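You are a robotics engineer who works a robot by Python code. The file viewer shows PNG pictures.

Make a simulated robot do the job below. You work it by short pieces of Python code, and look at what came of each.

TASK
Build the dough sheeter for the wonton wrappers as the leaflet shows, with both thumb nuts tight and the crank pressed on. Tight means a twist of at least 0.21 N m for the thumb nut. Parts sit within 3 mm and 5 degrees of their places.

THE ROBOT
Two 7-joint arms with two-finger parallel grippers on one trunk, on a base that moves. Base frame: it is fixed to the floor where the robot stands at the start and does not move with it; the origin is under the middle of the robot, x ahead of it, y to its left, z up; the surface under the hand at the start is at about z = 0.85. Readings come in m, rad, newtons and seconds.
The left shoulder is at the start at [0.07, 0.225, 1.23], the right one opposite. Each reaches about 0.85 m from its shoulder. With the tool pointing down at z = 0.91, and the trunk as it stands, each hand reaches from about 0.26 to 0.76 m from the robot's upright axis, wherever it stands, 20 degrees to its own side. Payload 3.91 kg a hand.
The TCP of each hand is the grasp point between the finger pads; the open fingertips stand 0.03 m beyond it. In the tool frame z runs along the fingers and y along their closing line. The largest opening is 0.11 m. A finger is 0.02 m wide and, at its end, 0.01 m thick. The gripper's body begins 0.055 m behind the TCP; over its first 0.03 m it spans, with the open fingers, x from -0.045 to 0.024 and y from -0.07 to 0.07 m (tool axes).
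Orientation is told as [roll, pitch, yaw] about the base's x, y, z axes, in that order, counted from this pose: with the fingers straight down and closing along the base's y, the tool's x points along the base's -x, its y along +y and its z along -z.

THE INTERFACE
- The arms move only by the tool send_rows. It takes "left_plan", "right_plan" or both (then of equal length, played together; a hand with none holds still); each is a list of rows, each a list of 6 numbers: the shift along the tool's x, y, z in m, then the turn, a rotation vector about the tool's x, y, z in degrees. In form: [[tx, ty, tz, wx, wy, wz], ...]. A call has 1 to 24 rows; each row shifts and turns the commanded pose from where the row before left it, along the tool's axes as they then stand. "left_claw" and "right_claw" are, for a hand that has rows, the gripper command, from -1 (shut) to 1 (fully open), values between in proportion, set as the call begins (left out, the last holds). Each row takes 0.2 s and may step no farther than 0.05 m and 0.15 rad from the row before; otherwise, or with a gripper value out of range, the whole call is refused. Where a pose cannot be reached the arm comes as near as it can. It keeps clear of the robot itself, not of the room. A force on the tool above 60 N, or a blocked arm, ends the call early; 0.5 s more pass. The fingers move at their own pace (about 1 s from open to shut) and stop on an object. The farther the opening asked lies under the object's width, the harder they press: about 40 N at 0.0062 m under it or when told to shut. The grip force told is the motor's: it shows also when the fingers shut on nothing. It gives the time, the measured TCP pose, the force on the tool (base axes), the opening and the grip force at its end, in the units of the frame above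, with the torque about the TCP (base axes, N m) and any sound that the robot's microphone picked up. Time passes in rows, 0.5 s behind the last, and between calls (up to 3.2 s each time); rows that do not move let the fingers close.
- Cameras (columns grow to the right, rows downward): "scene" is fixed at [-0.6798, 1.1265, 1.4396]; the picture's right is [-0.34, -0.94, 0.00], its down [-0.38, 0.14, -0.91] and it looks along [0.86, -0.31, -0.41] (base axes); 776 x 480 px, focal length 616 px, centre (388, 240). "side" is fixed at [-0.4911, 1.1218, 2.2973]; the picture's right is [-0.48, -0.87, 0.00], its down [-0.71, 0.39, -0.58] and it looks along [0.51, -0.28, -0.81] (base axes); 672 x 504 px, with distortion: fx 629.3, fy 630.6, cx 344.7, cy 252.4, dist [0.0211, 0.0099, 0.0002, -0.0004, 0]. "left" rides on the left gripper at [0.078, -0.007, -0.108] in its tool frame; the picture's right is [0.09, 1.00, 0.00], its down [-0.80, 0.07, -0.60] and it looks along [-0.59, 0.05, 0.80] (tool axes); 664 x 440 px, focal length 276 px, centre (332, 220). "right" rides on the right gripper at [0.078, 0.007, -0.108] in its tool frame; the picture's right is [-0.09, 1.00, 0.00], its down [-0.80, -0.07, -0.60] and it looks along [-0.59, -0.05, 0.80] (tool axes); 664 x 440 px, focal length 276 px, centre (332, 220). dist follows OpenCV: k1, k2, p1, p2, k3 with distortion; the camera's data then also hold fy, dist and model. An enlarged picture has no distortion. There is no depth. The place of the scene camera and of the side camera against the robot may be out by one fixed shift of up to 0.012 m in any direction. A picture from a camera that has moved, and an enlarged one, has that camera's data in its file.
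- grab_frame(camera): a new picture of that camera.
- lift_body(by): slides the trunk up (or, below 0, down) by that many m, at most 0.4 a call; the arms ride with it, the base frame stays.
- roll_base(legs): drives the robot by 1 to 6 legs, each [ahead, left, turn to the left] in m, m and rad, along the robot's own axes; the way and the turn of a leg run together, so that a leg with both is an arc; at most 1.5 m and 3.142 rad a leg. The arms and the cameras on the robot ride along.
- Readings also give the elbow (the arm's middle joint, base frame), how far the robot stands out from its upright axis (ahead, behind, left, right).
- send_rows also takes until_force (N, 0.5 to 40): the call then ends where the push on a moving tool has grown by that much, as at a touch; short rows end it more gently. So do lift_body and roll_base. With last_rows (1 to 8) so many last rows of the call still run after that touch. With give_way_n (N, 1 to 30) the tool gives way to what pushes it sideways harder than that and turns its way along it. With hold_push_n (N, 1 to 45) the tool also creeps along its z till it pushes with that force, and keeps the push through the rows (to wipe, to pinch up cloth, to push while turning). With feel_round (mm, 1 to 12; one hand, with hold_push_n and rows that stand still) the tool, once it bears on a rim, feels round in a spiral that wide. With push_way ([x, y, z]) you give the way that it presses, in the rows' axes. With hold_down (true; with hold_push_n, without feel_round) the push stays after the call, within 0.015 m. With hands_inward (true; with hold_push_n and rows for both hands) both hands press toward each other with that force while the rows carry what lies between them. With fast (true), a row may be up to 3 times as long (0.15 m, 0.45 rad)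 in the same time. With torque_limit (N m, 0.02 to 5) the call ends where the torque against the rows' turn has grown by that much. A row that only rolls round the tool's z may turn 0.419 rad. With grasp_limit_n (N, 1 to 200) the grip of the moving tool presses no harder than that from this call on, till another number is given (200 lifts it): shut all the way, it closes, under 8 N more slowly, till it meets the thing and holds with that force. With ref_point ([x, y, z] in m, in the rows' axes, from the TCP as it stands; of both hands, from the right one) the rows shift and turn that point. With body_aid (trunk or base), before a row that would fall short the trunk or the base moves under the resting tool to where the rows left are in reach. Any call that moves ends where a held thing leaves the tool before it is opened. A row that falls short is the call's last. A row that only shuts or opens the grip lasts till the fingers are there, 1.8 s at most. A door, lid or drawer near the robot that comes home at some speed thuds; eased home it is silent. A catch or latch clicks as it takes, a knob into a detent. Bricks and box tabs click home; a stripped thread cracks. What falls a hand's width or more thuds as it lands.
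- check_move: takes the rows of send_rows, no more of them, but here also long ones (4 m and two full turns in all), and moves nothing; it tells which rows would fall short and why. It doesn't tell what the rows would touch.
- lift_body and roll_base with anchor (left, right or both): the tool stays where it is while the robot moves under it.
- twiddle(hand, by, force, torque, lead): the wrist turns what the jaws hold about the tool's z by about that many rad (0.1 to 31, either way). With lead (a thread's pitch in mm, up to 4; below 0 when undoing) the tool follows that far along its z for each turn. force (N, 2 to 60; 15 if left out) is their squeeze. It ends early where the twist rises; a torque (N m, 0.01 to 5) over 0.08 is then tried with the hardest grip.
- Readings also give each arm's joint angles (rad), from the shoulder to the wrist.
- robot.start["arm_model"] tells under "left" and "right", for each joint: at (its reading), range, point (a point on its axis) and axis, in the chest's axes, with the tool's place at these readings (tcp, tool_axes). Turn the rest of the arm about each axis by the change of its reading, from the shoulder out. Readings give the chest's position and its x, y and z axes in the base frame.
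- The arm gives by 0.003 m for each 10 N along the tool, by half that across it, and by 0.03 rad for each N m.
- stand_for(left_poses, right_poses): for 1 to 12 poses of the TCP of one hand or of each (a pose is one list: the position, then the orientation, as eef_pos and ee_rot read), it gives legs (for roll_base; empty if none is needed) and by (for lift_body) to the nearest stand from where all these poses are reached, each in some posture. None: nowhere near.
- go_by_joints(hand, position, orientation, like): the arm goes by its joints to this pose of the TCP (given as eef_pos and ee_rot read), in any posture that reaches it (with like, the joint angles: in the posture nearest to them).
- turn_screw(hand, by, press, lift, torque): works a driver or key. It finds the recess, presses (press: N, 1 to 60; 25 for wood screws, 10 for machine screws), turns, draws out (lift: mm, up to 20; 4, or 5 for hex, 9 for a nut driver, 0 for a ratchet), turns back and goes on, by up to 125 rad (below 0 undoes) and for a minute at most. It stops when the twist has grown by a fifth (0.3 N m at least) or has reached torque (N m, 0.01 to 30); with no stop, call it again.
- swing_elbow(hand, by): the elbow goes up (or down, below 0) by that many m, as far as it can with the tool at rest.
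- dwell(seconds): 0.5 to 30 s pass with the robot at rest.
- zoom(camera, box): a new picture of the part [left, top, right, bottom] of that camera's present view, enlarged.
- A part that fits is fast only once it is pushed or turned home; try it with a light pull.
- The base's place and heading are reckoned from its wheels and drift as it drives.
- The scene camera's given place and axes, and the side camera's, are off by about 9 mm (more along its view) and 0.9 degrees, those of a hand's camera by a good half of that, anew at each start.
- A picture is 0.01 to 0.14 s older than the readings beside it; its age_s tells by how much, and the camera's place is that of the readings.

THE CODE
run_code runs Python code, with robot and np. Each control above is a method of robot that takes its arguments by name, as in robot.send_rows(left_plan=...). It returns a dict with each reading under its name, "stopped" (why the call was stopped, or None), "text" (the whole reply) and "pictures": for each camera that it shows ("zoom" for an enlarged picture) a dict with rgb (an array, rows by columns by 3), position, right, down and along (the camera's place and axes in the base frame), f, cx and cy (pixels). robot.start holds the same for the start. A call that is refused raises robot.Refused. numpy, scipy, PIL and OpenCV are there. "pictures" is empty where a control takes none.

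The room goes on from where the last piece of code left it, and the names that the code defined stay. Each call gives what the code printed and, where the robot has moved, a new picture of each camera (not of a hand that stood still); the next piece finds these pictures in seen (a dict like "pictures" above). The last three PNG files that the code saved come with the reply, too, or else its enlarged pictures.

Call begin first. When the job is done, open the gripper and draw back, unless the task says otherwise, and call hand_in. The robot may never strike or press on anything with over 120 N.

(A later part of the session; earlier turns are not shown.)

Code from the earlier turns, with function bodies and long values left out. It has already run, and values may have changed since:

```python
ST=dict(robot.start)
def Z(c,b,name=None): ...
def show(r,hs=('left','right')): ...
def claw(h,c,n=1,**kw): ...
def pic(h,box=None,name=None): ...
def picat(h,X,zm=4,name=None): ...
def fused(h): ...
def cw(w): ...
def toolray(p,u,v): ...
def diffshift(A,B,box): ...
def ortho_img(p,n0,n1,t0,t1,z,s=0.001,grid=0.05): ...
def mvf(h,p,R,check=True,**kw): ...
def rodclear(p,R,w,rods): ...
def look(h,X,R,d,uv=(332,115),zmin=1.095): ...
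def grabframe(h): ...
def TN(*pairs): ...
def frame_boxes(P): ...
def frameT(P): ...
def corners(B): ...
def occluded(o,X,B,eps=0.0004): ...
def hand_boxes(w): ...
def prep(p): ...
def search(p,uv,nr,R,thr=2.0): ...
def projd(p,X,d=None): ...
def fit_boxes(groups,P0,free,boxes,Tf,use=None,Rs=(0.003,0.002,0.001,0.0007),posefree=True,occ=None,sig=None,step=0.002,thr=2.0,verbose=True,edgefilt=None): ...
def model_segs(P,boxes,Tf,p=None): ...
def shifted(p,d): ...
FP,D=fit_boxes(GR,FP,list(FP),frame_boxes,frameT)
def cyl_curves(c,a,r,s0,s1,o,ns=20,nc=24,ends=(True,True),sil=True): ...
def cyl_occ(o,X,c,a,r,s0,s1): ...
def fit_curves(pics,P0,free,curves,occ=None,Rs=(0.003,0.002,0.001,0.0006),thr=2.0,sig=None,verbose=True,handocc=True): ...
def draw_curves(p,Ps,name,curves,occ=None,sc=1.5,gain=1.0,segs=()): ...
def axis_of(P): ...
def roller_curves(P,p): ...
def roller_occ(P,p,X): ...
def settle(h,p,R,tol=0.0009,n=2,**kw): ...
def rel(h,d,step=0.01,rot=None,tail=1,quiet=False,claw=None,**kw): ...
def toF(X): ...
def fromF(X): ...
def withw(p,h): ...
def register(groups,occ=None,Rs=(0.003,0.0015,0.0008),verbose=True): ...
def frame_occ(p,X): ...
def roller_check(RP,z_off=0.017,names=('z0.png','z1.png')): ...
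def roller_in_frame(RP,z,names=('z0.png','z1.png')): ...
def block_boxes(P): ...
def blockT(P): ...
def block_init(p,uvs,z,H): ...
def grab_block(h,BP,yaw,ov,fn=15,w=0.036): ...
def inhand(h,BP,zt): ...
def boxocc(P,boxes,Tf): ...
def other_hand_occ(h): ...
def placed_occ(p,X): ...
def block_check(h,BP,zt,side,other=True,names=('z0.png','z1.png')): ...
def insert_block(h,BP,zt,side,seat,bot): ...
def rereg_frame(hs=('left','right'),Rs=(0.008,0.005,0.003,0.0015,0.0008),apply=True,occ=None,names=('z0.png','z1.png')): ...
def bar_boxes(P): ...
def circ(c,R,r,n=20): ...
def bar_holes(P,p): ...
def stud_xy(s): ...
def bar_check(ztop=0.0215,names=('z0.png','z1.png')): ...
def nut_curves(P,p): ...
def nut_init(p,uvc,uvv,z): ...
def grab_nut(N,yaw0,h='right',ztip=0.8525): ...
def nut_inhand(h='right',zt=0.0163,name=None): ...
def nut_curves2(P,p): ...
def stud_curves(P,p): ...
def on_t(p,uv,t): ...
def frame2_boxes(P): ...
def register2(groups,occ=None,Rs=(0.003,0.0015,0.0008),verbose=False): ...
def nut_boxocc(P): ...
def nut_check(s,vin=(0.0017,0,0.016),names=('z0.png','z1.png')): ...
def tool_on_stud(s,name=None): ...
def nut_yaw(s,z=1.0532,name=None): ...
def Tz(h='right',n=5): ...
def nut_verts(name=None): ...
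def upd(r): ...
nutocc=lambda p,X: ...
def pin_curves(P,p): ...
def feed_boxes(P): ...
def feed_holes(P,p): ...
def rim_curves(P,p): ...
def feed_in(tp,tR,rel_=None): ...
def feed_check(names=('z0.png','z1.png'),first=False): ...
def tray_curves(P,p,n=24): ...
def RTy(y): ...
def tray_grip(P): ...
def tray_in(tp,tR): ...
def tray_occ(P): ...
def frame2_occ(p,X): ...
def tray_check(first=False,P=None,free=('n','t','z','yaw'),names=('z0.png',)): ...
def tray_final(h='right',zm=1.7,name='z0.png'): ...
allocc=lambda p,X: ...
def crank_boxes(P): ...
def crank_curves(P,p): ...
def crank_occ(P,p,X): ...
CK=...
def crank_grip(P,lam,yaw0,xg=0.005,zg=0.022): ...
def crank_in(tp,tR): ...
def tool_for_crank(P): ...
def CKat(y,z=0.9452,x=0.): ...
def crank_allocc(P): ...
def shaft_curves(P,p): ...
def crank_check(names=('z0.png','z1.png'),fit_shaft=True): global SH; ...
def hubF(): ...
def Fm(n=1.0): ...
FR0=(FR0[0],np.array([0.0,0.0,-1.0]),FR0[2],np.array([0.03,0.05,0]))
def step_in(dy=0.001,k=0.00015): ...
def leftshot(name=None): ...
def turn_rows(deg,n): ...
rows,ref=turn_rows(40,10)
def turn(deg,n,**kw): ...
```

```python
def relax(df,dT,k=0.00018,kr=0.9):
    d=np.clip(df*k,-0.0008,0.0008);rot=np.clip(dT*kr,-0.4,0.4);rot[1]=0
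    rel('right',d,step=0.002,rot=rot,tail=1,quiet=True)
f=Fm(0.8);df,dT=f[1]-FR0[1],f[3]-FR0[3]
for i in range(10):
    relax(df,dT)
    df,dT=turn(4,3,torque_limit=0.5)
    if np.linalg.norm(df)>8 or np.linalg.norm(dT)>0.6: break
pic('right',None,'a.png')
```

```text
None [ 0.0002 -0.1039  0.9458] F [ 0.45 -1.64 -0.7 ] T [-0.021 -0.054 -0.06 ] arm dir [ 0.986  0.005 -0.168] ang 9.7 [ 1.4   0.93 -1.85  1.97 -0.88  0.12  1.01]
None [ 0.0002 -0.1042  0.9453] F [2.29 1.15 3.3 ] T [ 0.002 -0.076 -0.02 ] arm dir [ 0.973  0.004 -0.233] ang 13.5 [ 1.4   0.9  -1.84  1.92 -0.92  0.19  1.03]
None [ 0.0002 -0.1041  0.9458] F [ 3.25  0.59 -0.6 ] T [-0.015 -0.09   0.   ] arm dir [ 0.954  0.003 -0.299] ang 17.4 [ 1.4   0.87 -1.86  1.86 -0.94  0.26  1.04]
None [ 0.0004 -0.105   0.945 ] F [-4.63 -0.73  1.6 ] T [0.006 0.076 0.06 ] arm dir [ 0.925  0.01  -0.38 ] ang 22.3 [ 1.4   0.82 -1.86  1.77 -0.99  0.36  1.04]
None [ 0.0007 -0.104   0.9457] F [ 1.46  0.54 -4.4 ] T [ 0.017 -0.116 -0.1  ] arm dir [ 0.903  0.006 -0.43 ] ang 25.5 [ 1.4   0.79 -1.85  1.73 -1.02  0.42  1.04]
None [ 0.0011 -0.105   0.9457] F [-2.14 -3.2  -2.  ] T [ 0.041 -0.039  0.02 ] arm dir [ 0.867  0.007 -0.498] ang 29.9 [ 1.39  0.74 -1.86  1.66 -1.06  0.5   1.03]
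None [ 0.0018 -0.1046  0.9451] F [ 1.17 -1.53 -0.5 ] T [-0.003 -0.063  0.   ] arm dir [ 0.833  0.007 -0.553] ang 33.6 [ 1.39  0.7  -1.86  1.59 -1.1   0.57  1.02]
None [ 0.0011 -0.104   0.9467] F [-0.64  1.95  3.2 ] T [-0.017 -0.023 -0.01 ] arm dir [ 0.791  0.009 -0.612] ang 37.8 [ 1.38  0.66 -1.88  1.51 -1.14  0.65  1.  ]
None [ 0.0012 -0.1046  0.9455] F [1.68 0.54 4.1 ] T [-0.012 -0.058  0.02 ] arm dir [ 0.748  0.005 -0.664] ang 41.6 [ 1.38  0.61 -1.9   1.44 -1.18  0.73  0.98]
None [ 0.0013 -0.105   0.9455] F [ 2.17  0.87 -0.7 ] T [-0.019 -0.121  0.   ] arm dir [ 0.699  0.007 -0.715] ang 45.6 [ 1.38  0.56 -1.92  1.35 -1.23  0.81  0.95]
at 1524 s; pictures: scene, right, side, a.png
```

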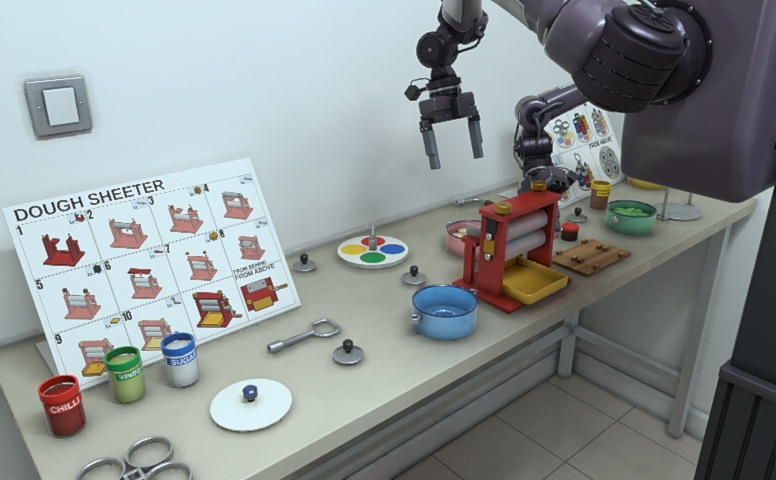

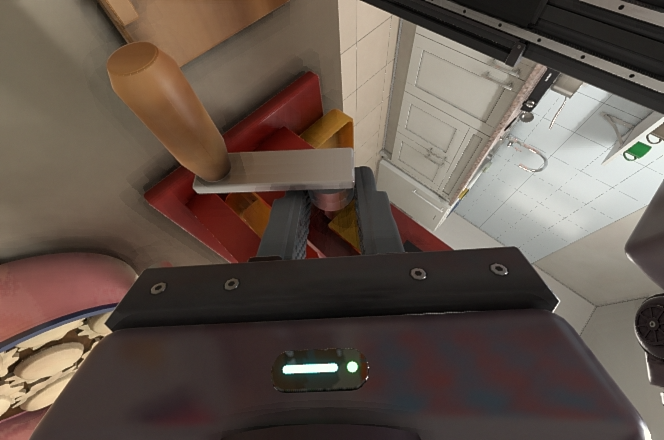

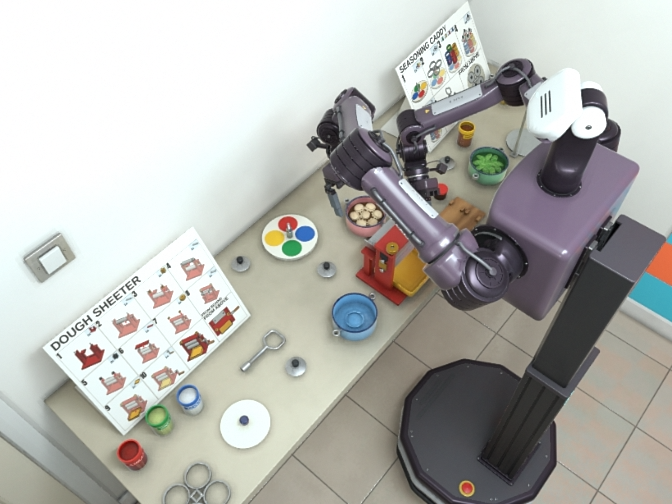

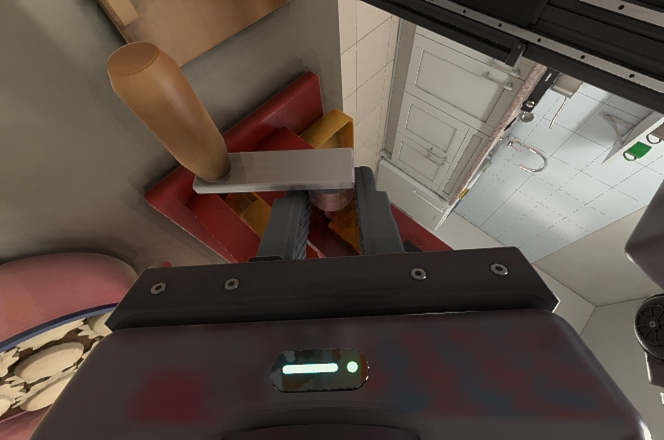

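```python
relax(df,dT)
r=claw('right',cw(0.035),3);show(r,('right',))
r=upd(robot.dwell(seconds=2));show(r,('right',))
pic('right',None,'a.png')
```

```text
t=1526.3 stop=None
 right pW=[0.4808 0.2587 0.9589] rpyW=[ 47.84 -19.65  70.44] F=[ 0.9  0.1 -0.5] T=[-0.04 -0.    0.01] w=0.0351 g=0.1 q=[ 1.38  0.55 -1.92  1.35 -1.23  0.81  0.95]
t=1528.3 stop=None
 right pW=[0.4809 0.2586 0.9589] rpyW=[ 47.84 -19.65  70.44] F=[ 0.7 -0.4 -0.3] T=[-0.03 -0.06  0.01] w=0.0351 g=0.1 q=[ 1.38  0.56 -1.92  1.35 -1.23  0.81  0.95]
at 1528 s; pictures: scene, right, side, a.png
```

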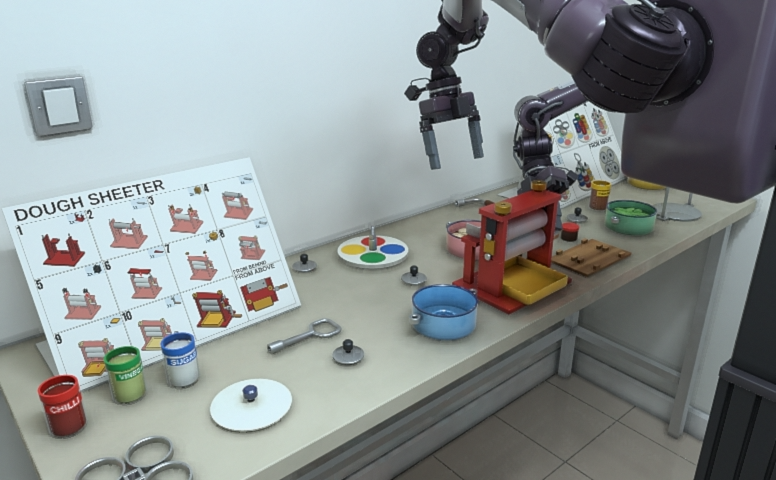

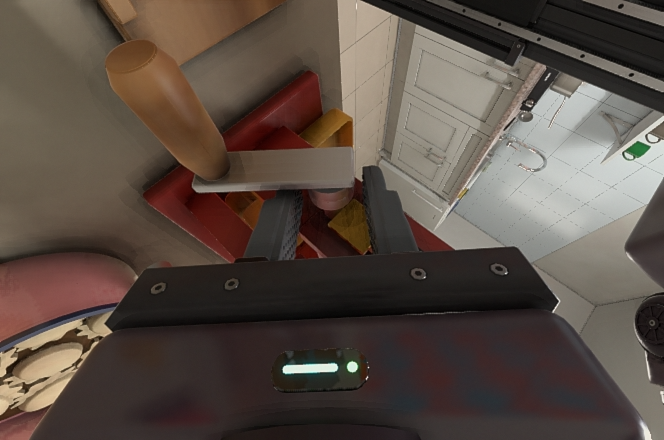

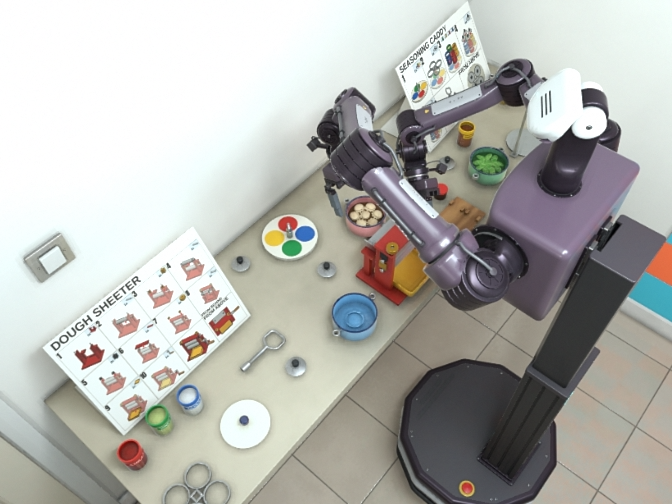

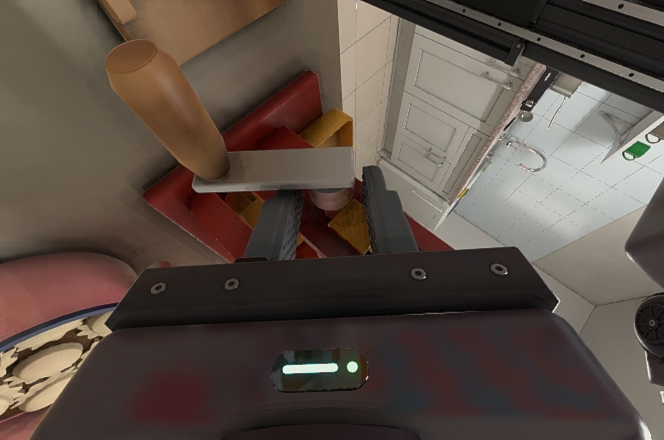

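```python
A1=45.6
rows,ref=turn_rows(-42,14)
r=upd(robot.send_rows(right_plan=rows+[[0]*6]*2,ref_point=ref,until_force=5));show(r,('right',))
print(hubF())
pic('right',None,'a.png');picat('right',fromF([0,-0.112,0.9452]),4,'b.png')
```

```text
t=1532.0 stop=None
 right pW=[0.468  0.2581 0.9648] rpyW=[  2.58 -27.9   89.58] F=[-0.   0.2  0.8] T=[ 0.02  0.02 -0.02] w=0.0351 g=0.0 q=[ 1.38  0.98 -1.86  2.04 -0.83  0.01  0.97]
[ 0.0007 -0.1044  0.9465]
at 1532 s; pictures: scene, right, side, a.png, b.png
```

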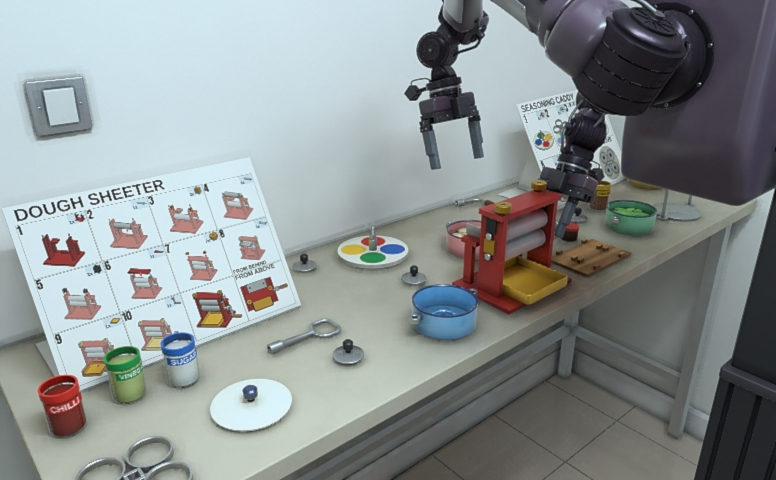

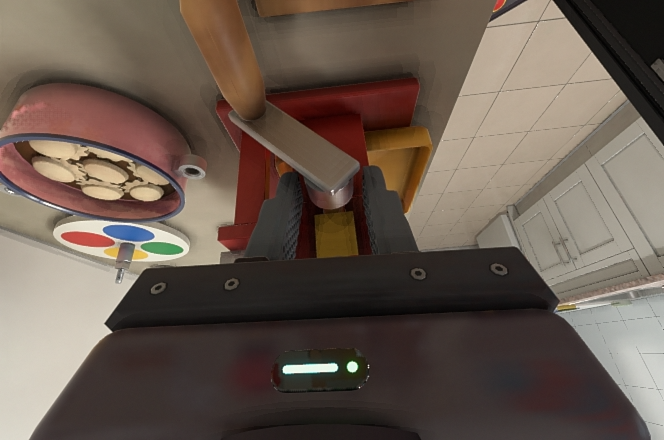

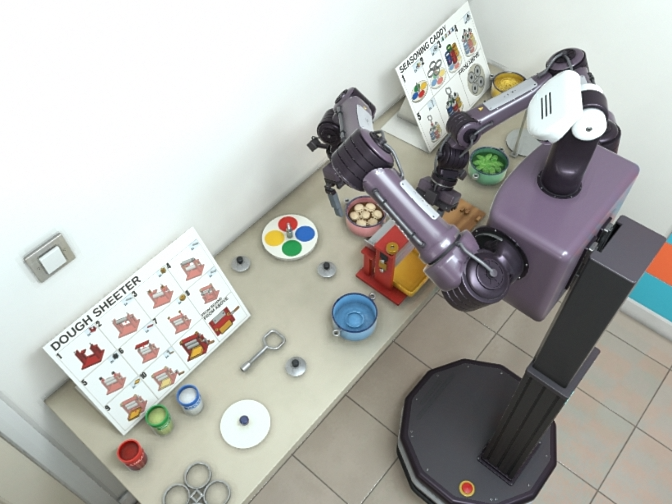

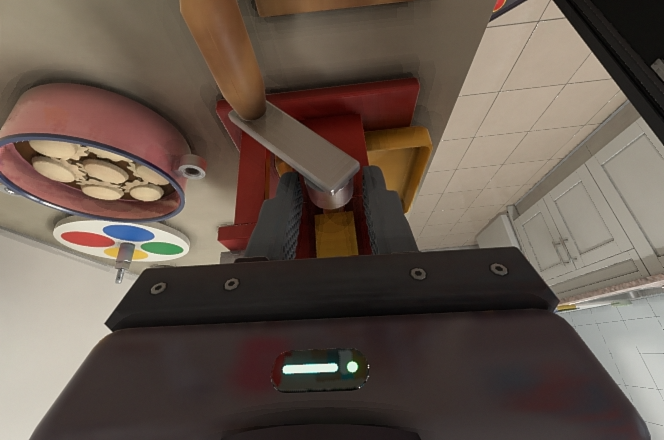

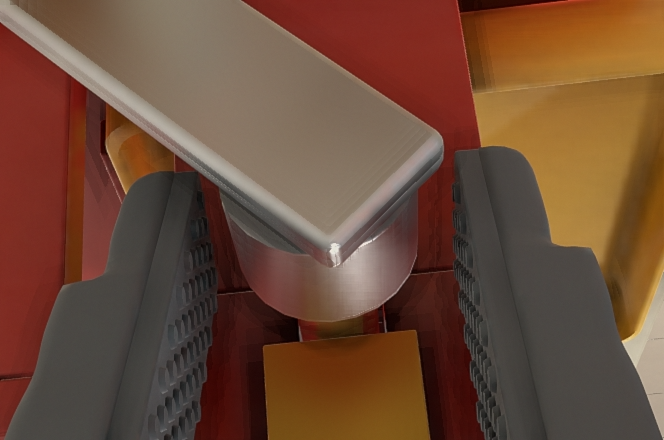

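```python
FR0=(FR0[0],np.array([0.0,0.0,0.3]),FR0[2],np.array([0.0,0.0,0.]))
r=claw('right',-1,3,grasp_limit_n=20);show(r,('right',))
def handang():
    Rm=blockT(crank_in(*fused('right')))[1];return np.degrees(np.arctan2(-Rm[2,1],Rm[0,1]))
A2=handang();print(A2)
f=Fm(0.8);df,dT=f[1]-FR0[1],f[3]-FR0[3];print(df,dT)
for i in range(10):
    relax(df,dT)
    df,dT=turn(4,3,torque_limit=0.4)
    if np.linalg.norm(df)>8 or np.linalg.norm(dT)>0.6 or abs(dT[1])>0.25: break
print('crank angle',A1+handang()-A2)
pic('right',None,'a.png')
```

```text
t=1533.4 stop=None
 right pW=[0.4682 0.2575 0.967 ] rpyW=[  2.64 -28.02  89.46] F=[ 2.  -0.8  3. ] T=[-0.03  0.03  0.03] w=0.0248 g=18.6 q=[ 1.38  0.98 -1.86  2.04 -0.83  0.01  0.97]
3.8300653052880724
[ 1.7808 -1.1527  1.8   ] [-0.0936 -0.0119  0.    ]
None [ 0.0016 -0.1053  0.947 ] F [-1.11  1.17  2.5 ] T [-0.006  0.036 -0.05 ] arm dir [ 0.991  0.009 -0.132] ang 7.6 [ 1.39  0.95 -1.84  1.99 -0.87  0.09  0.99]
None [ 0.0006 -0.1046  0.9466] F [ 0.5   2.74 -0.2 ] T [ 0.018 -0.008  0.   ] arm dir [ 0.98  0.01 -0.2 ] ang 11.6 [ 1.42  0.92 -1.87  1.95 -0.89  0.17  1.02]
None [ 0.0013 -0.1053  0.9463] F [-2.23  1.14 -0.1 ] T [ 0.025  0.054 -0.01 ] arm dir [ 0.961  0.01  -0.275] ang 16.0 [ 1.42  0.88 -1.87  1.88 -0.93  0.26  1.04]
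None [ 0.0007 -0.1049  0.9474] F [ 1.86 -2.4   0.6 ] T [ 0.014 -0.017  0.06 ] arm dir [ 0.943  0.008 -0.334] ang 19.5 [ 1.42  0.85 -1.86  1.83 -0.97  0.32  1.05]
None [ 0.0013 -0.1045  0.9459] F [ 0.17 -1.07 -0.7 ] T [-0.023  0.022  0.   ] arm dir [ 0.914  0.008 -0.406] ang 23.9 [ 1.42  0.81 -1.86  1.76 -1.    0.4   1.05]
None [ 0.0019 -0.1041  0.9473] F [ 3.23  1.26 -1.4 ] T [ 0.038 -0.084 -0.06 ] arm dir [ 0.887  0.007 -0.461] ang 27.5 [ 1.41  0.78 -1.86  1.71 -1.04  0.47  1.05]
None [ 0.0019 -0.1045  0.9472] F [ 0.67 -1.41 -0.2 ] T [ 0.06  -0.061  0.02 ] arm dir [ 0.852  0.008 -0.524] ang 31.6 [ 1.41  0.73 -1.87  1.64 -1.08  0.54  1.04]
None [ 0.0025 -0.1055  0.9469] F [ 0.41 -0.08  0.  ] T [-0.03  -0.041  0.03 ] arm dir [ 0.812  0.008 -0.583] ang 35.7 [ 1.4   0.69 -1.88  1.56 -1.12  0.62  1.02]
None [ 0.0019 -0.1045  0.9462] F [-0.59 -1.27 -0.6 ] T [0.008 0.018 0.   ] arm dir [ 0.767  0.008 -0.641] ang 39.9 [ 1.4   0.64 -1.89  1.48 -1.16  0.7   1.  ]
None [ 0.0025 -0.1051  0.9465] F [-0.54  0.03  1.9 ] T [ 0.009 -0.004  0.   ] arm dir [ 0.724  0.009 -0.689] ang 43.6 [ 1.4   0.59 -1.92  1.41 -1.2   0.78  0.98]
crank angle 85.36023674042995
at 1559 s; pictures: scene, right, side, a.png
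```

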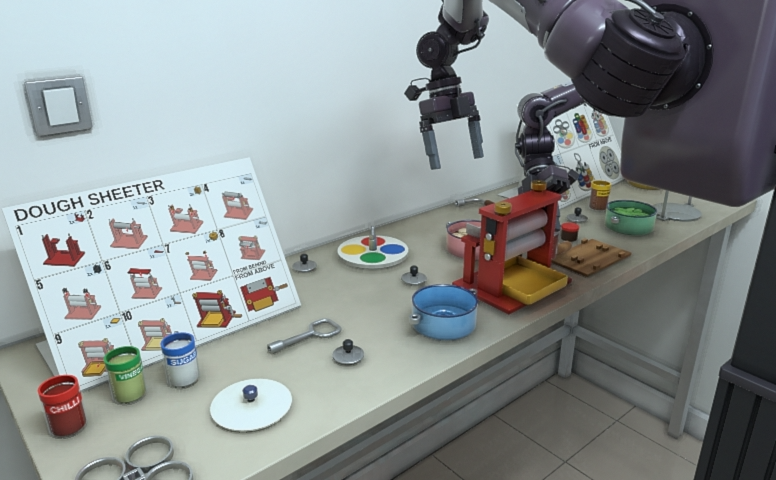

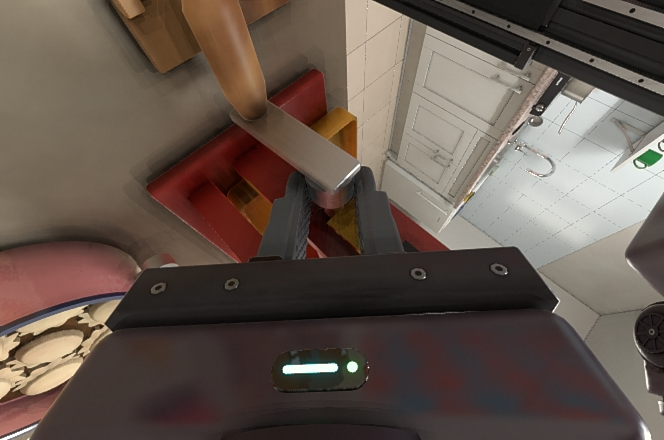

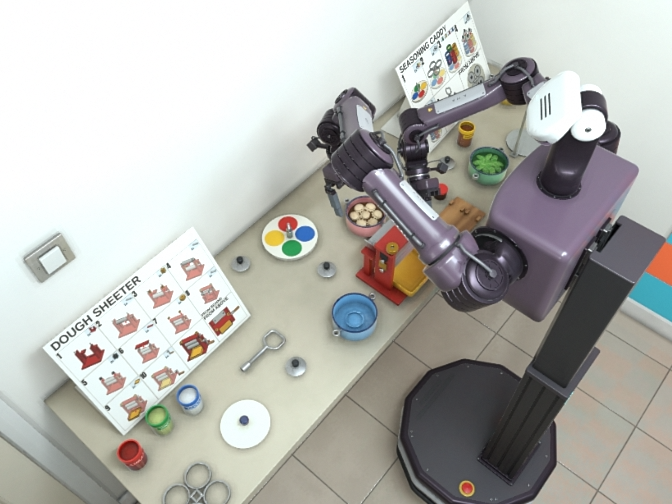

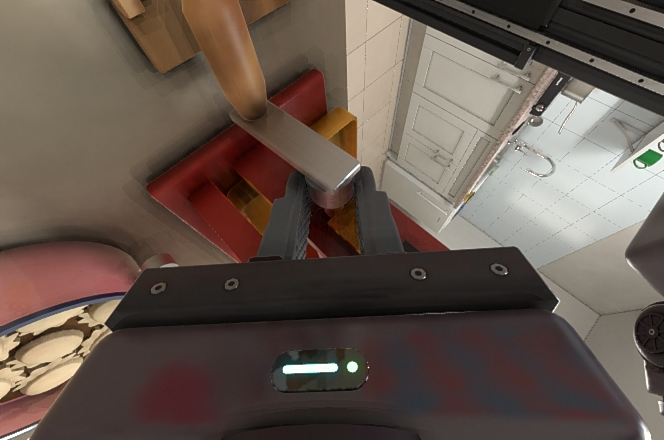

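```python
relax(df,dT)
df,dT=turn(4.4,3,torque_limit=0.4)
print('crank angle',A1+handang()-A2)
relax(df,dT)
r=claw('right',cw(0.040),3);show(r,('right',))
rows,ref=turn_rows(-46,15)
r=upd(robot.send_rows(right_plan=rows+[[0]*6]*2,ref_point=ref,until_force=5));show(r,('right',))
print(hubF())
print(CK)
pic('right',None,'a.png')
```

```text
None [ 0.0019 -0.1045  0.9461] F [ 0.87 -0.51  0.3 ] T [-0.024 -0.099 -0.09 ] arm dir [ 0.67   0.004 -0.742] ang 47.9 [ 1.39  0.54 -1.94  1.33 -1.24  0.86  0.95]
crank angle 89.67356631368499
t=1563.6 stop=None
 right pW=[0.482  0.2595 0.9605] rpyW=[ 50.02 -18.91  69.52] F=[-0.6 -0.5 -0.3] T=[-0.01  0.04  0.  ] w=0.04 g=0.0 q=[ 1.4   0.53 -1.94  1.32 -1.25  0.87  0.94]
t=1567.2 stop=None
 right pW=[0.4694 0.2575 0.9684] rpyW=[  1.03 -27.79  89.81] F=[ 0.2 -0.3 -0.2] T=[0.01 0.   0.  ] w=0.04 g=0.1 q=[ 1.39  1.   -1.86  2.06 -0.82 -0.01  0.97]
[ 0.0027 -0.105   0.949 ]
{'n': np.float64(0.5977445948434063), 't': np.float64(0.044688116220327145), 'z': np.float64(0.8632594263014822), 'yaw': np.float64(-0.007493871654737742), 'rx': np.float64(-0.030462808219395655), 'ry': np.float64(0.005060189052965583), 'rh': np.float64(0.013023642591739134), 'Lh': np.float64(0.019218978757783722), 'ta': np.float64(0.005653610507063159), 'y0': 0.013, 'La': 0.068, 'wa': np.float64(0.010307185793183878), 'D': np.float64(0.05689537826673224), 'rw': np.float64(0.010619390284081077), 'rb': 0.0079}
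at 1567 s; pictures: scene, right, side, a.png
```

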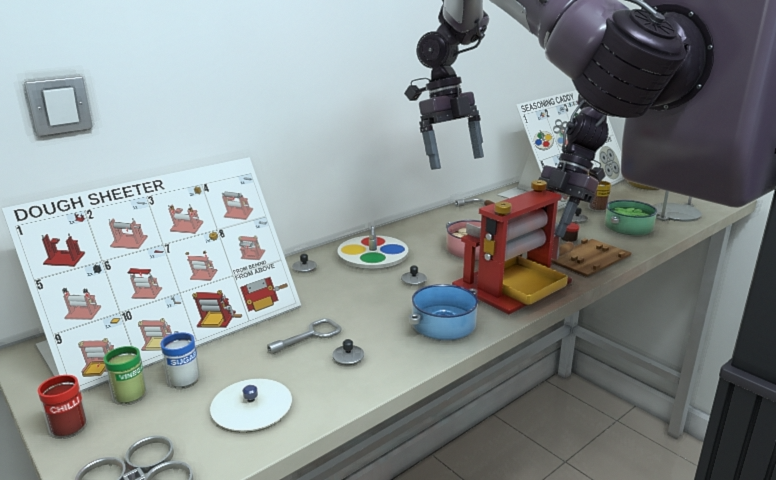

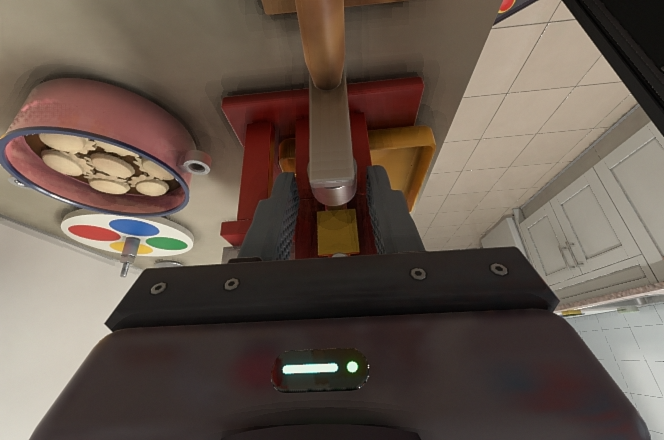

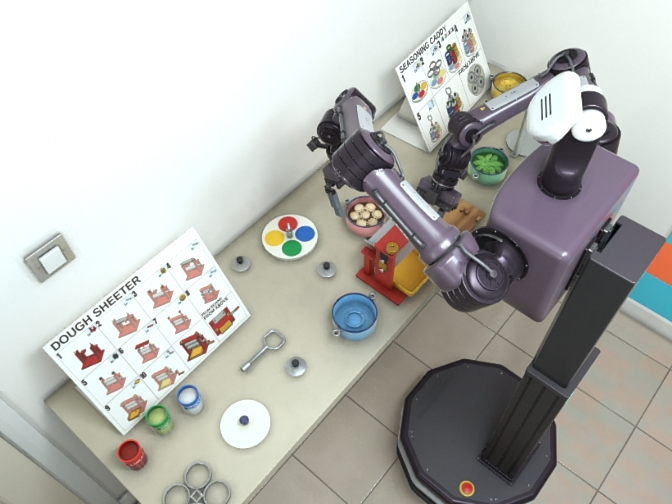

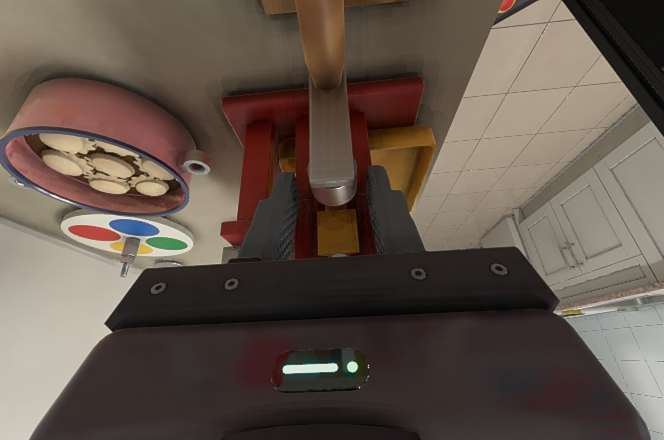

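```python
r=upd(robot.send_rows(right_plan=[[0,0,-0.01,0,0,0]]*6+[[0]*6]*2,until_force=5));show(r,('right',))
r=claw('right',1,2)
print(FP)
q1=withw(pic('right',None,'a.png'),'right')
q2=withw(picat('right',fromF([0,-0.125,0.915]),2.2,'b.png'),'right')
PC=dict(CKat(-0.1040),rx=-np.pi/2)
PC=fit_curves([q2],PC,['n','t','rx'],crank_curves,Rs=(0.003,0.002,0.001))
print(toF([PC['n'],PC['t'],PC['z']]),np.degrees(PC['rx']))
draw_curves(q2,[PC],'z0.png',crank_curves,sc=1.4)
```

```text
t=1570.2 stop=None
 right pW=[0.4708 0.2286 1.0185] rpyW=[  1.09 -27.73  89.92] F=[ 0.1 -0.4  0.2] T=[ 0.01 -0.03  0.  ] w=0.04 g=0.0 q=[ 1.47  1.12 -1.79  2.14 -0.93  0.08  0.97]
{'n': np.float64(0.4657193350900958), 't': np.float64(0.37372204674400666), 'yaw': np.float64(0.007029017120902619), 'ztop': np.float64(1.0252080800595975), 'zs': np.float64(0.9372127967799807), 'px': np.float64(0.026705974837438723), 'sx': np.float64(0.007247524387318557), 'yi': np.float64(0.07017450349640533), 'yo': np.float64(0.08173360249894152), 'zb': np.float64(0.8651920802168744), 'bx0': np.float64(-0.06933908206259246), 'bx1': np.float64(0.07851581738159723), 'by': np.float64(0.09878779308147), 'padx0': np.float64(0.03599289774052894), 'padx1': np.float64(0.07584575855891865), 'pady0': np.float64(0.036211806130775195), 'pady1': np.float64(0.08187104260371686), 'zpad': np.float64(0.9596740880599268), 'stx0': np.float64(0.04606788512811891), 'stx1': np.float64(0.051985854453784654), 'sty': np.float64(0.03999687391577709), 'zst': np.float64(0.8751295147760522)}
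{'n': 0.4667, 't': 0.2695, 'rx': -1.5869} n 79 med err mm 0.08
[ 0.0003 -0.1043  0.9452] -90.92302494788075
at 1572 s; pictures: scene, right, side, a.png, b.png, z0.png
```

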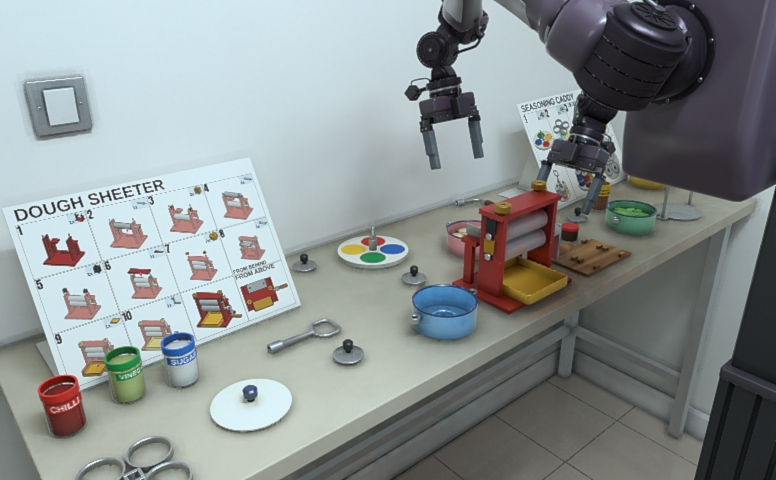

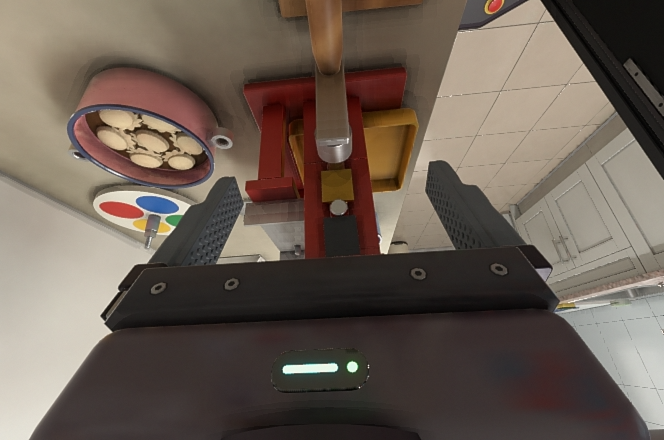

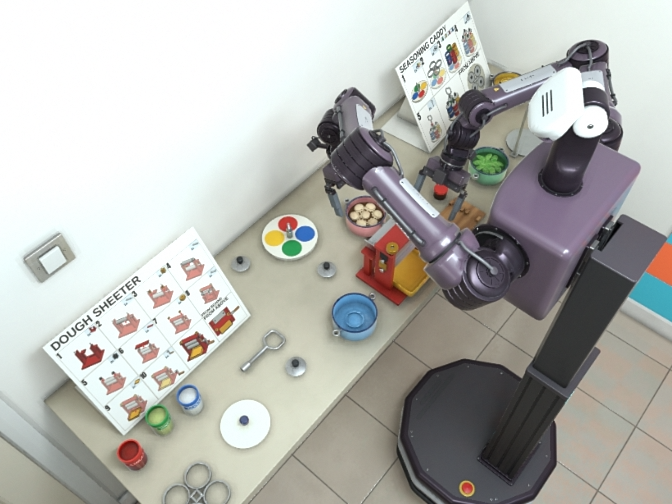

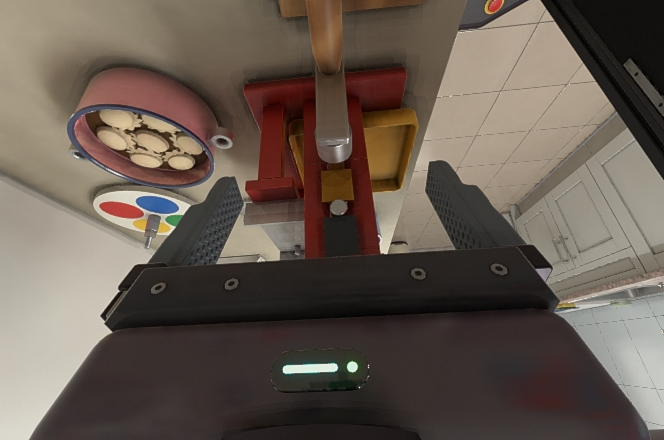

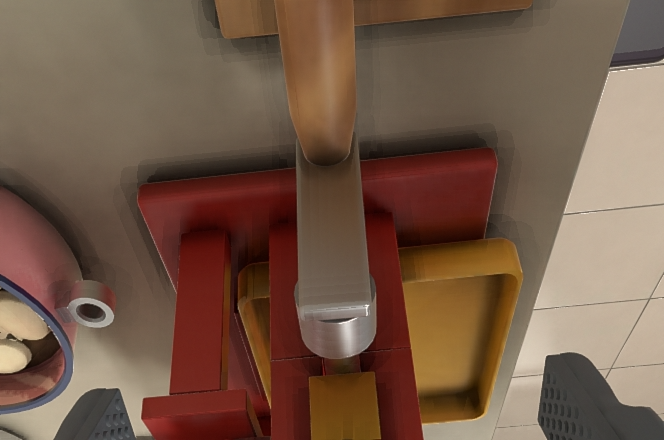

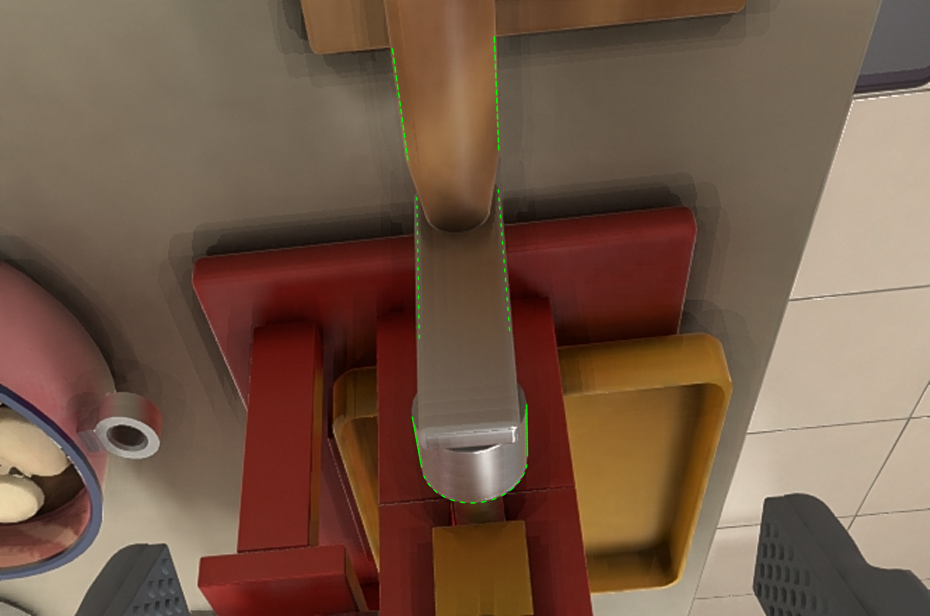

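```python
import os,glob
print(os.getcwd(),[(f,os.path.getsize(f)) for f in glob.glob('*.png')])
def haspic(v):
    return isinstance(v,dict) and 'rgb' in v
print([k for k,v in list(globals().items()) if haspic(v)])
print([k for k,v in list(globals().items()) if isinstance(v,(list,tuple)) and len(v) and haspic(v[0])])
qs=Z('scene',[230,272,300,316],'a.png');qs2=Z('side',[198,298,252,340],'b.png')
```

```text
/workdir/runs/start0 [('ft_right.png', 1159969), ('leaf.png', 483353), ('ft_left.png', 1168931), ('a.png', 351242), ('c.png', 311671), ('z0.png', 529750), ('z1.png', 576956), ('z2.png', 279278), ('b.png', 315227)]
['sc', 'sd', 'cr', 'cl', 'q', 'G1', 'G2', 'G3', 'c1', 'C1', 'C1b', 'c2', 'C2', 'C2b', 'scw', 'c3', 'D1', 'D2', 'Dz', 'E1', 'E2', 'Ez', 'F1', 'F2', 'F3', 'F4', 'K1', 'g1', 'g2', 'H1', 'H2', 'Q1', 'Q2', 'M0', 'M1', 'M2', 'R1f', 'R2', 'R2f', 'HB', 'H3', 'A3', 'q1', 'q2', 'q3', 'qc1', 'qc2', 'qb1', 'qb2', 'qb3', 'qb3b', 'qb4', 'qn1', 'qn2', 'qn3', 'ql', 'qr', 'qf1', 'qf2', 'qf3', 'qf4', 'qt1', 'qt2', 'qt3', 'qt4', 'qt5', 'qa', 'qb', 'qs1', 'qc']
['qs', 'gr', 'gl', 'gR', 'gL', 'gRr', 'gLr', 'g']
at 1572 s; pictures: a.png, b.png
```

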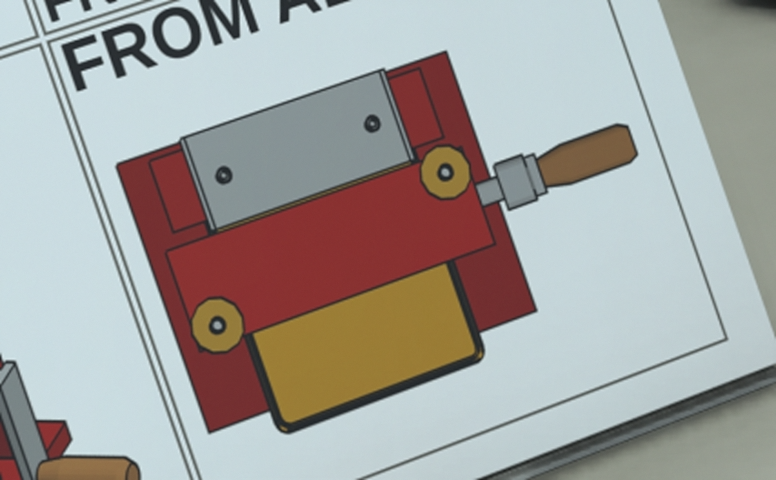

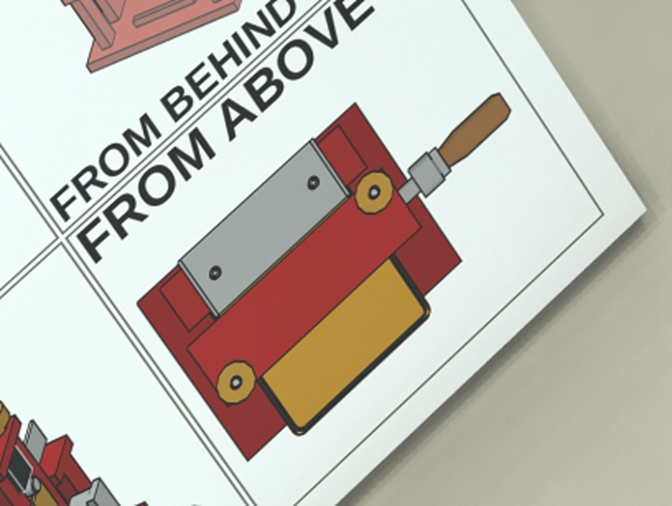

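```python
import cv2
from PIL import Image
outs=[]
for q,src in((qs,[(117.5,164),(446,51),(537,311),(209,432)]),(qs2,[(137,302),(356,103),(461,262),(248,461)])):
    S=5000.;x0,y0=0.11,0.085
    dst=[((x0-0.0988)*S,(y0-0.0785)*S),((x0+0.0988)*S,(y0-0.0785)*S),((x0+0.0988)*S,(y0+0.0693)*S),((x0-0.0988)*S,(y0+0.0693)*S)]
    Hm=cv2.getPerspectiveTransform(np.float32(src),np.float32(dst))
    im=cv2.warpPerspective(np.ascontiguousarray(q['rgb']).astype(np.uint8),Hm,(1550,900),flags=cv2.INTER_CUBIC)
    g=im.astype(float).mean(2)
    for yy in (0.0,0.008,-0.008):
        v=int((y0-yy)*S);pr=g[v-8:v+9].mean(0)
        mins=[(round(i/S-x0,4),int(pr[i])) for i in range(8,1540) if pr[i]==pr[i-8:i+9].min() and min(pr[i-8],pr[i+8])-pr[i]>5]
        print(yy,mins)
    outs.append(im)
Image.fromarray(outs[0]).resize((1162,675)).save('a.png');Image.fromarray(outs[1]).resize((1162,675)).save('b.png')
```

```text
0.0 [(-0.099, 52), (-0.0896, 49), (0.0884, 51), (0.1026, 64), (0.1204, 99), (0.1274, 52), (0.1846, 59)]
0.008 [(-0.099, 50), (-0.0896, 49), (0.0634, 56), (0.0886, 47), (0.098, 50), (0.1028, 71), (0.1206, 53), (0.1274, 58), (0.182, 70)]
-0.008 [(-0.099, 51), (-0.0894, 49), (-0.0862, 68), (-0.0652, 58), (0.0888, 48), (0.098, 47), (0.1026, 68), (0.1204, 67), (0.1274, 54)]
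0.0 [(-0.0988, 57), (-0.0894, 56), (0.0886, 55), (0.103, 73), (0.121, 114), (0.128, 59), (0.1862, 64)]
0.008 [(-0.0988, 59), (-0.0894, 56), (0.0644, 66), (0.0888, 52), (0.0982, 58), (0.103, 73), (0.121, 62), (0.128, 56), (0.186, 62)]
-0.008 [(-0.0988, 55), (-0.0894, 59), (-0.0644, 68), (0.089, 57), (0.0984, 55), (0.1032, 80), (0.1212, 61), (0.128, 67), (0.183, 86)]
at 1572 s; pictures: a.png, b.png
```

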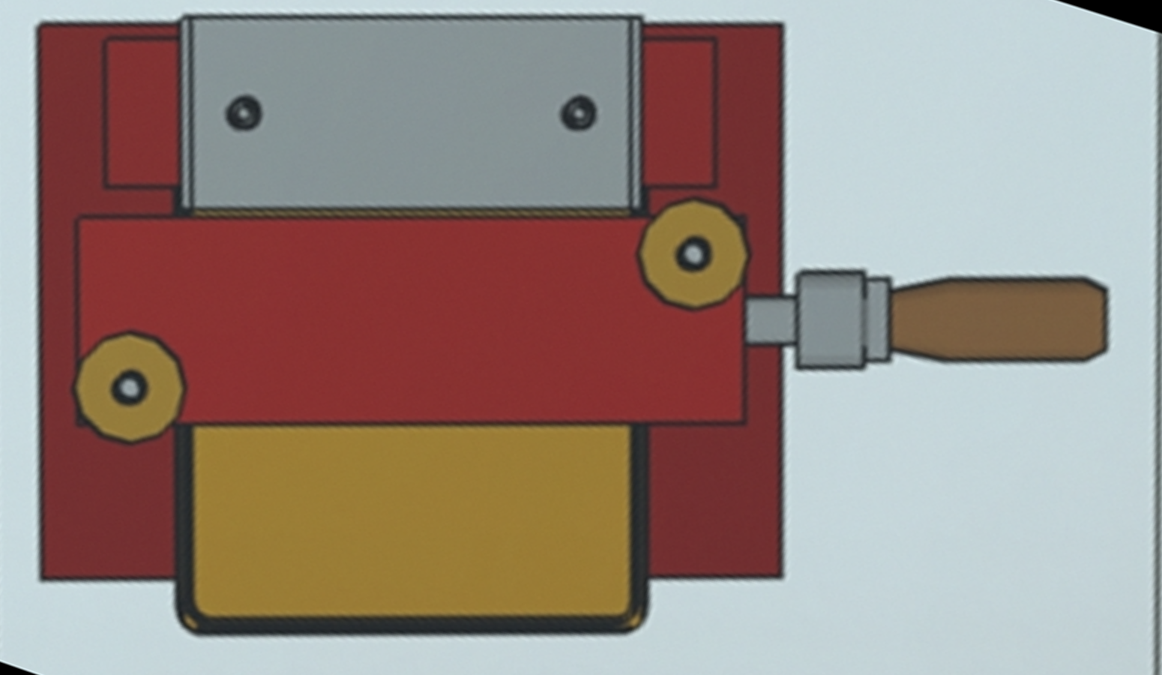

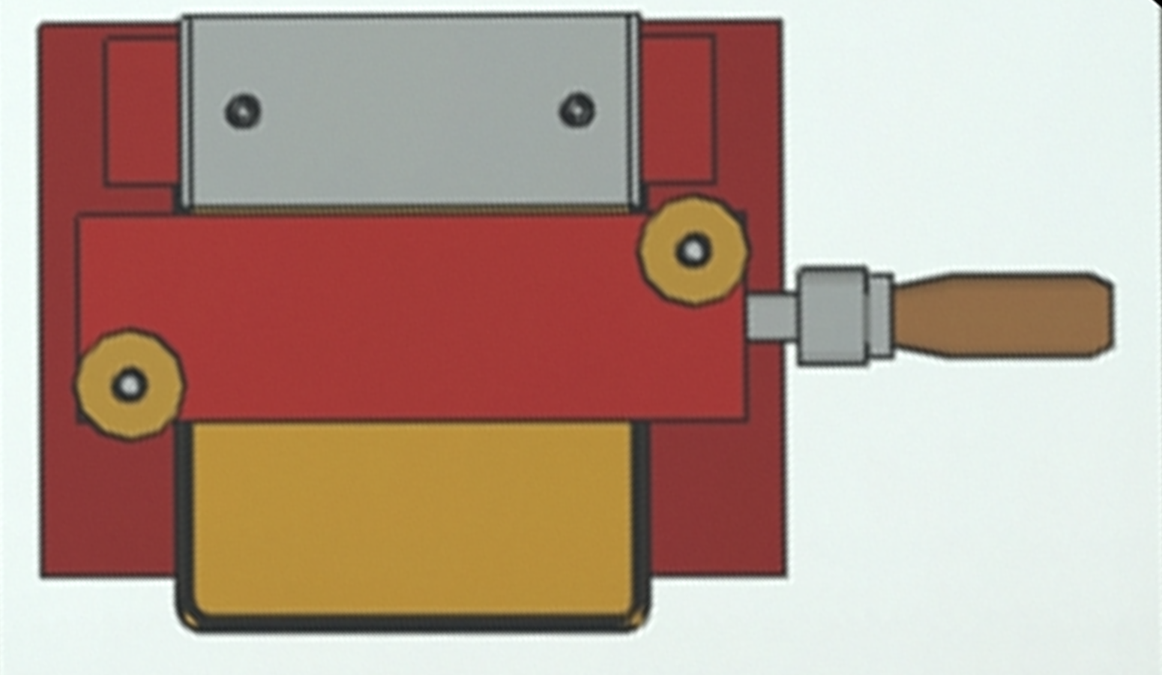

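```python
r=upd(robot.send_rows(right_plan=[[0,0,-0.02,0,0,0]]*4+[[0]*6]*2));show(r,('right',))
Q=rereg_frame(apply=False,occ=allocc)
print({k:round(float(Q[k]-FP[k]),4) for k in('n','t','yaw')})
```

```text
t=1573.2 stop=None
 right pW=[0.4721 0.1918 1.0924] rpyW=[  1.03 -27.85  90.04] F=[-0.4  0.4 -0.1] T=[-0.04 -0.05 -0.01] w=0.1098 g=0.1 q=[ 1.61  1.26 -1.67  2.21 -1.12  0.26  0.99]
{'n': 0.4651, 't': 0.373, 'yaw': 0.0247} n 546
{'n': 0.465, 't': 0.373, 'yaw': 0.0238} n 579
[[ 0.2  0.   0.2 -0.2 -0.1  0.4]
 [-0.2 -0.  -0.1 -0.1 -0.1 -0.2]]
{'n': -0.0008, 't': -0.0008, 'yaw': 0.0168}
at 1573 s; pictures: scene, right, side, z0.png, z1.png
```

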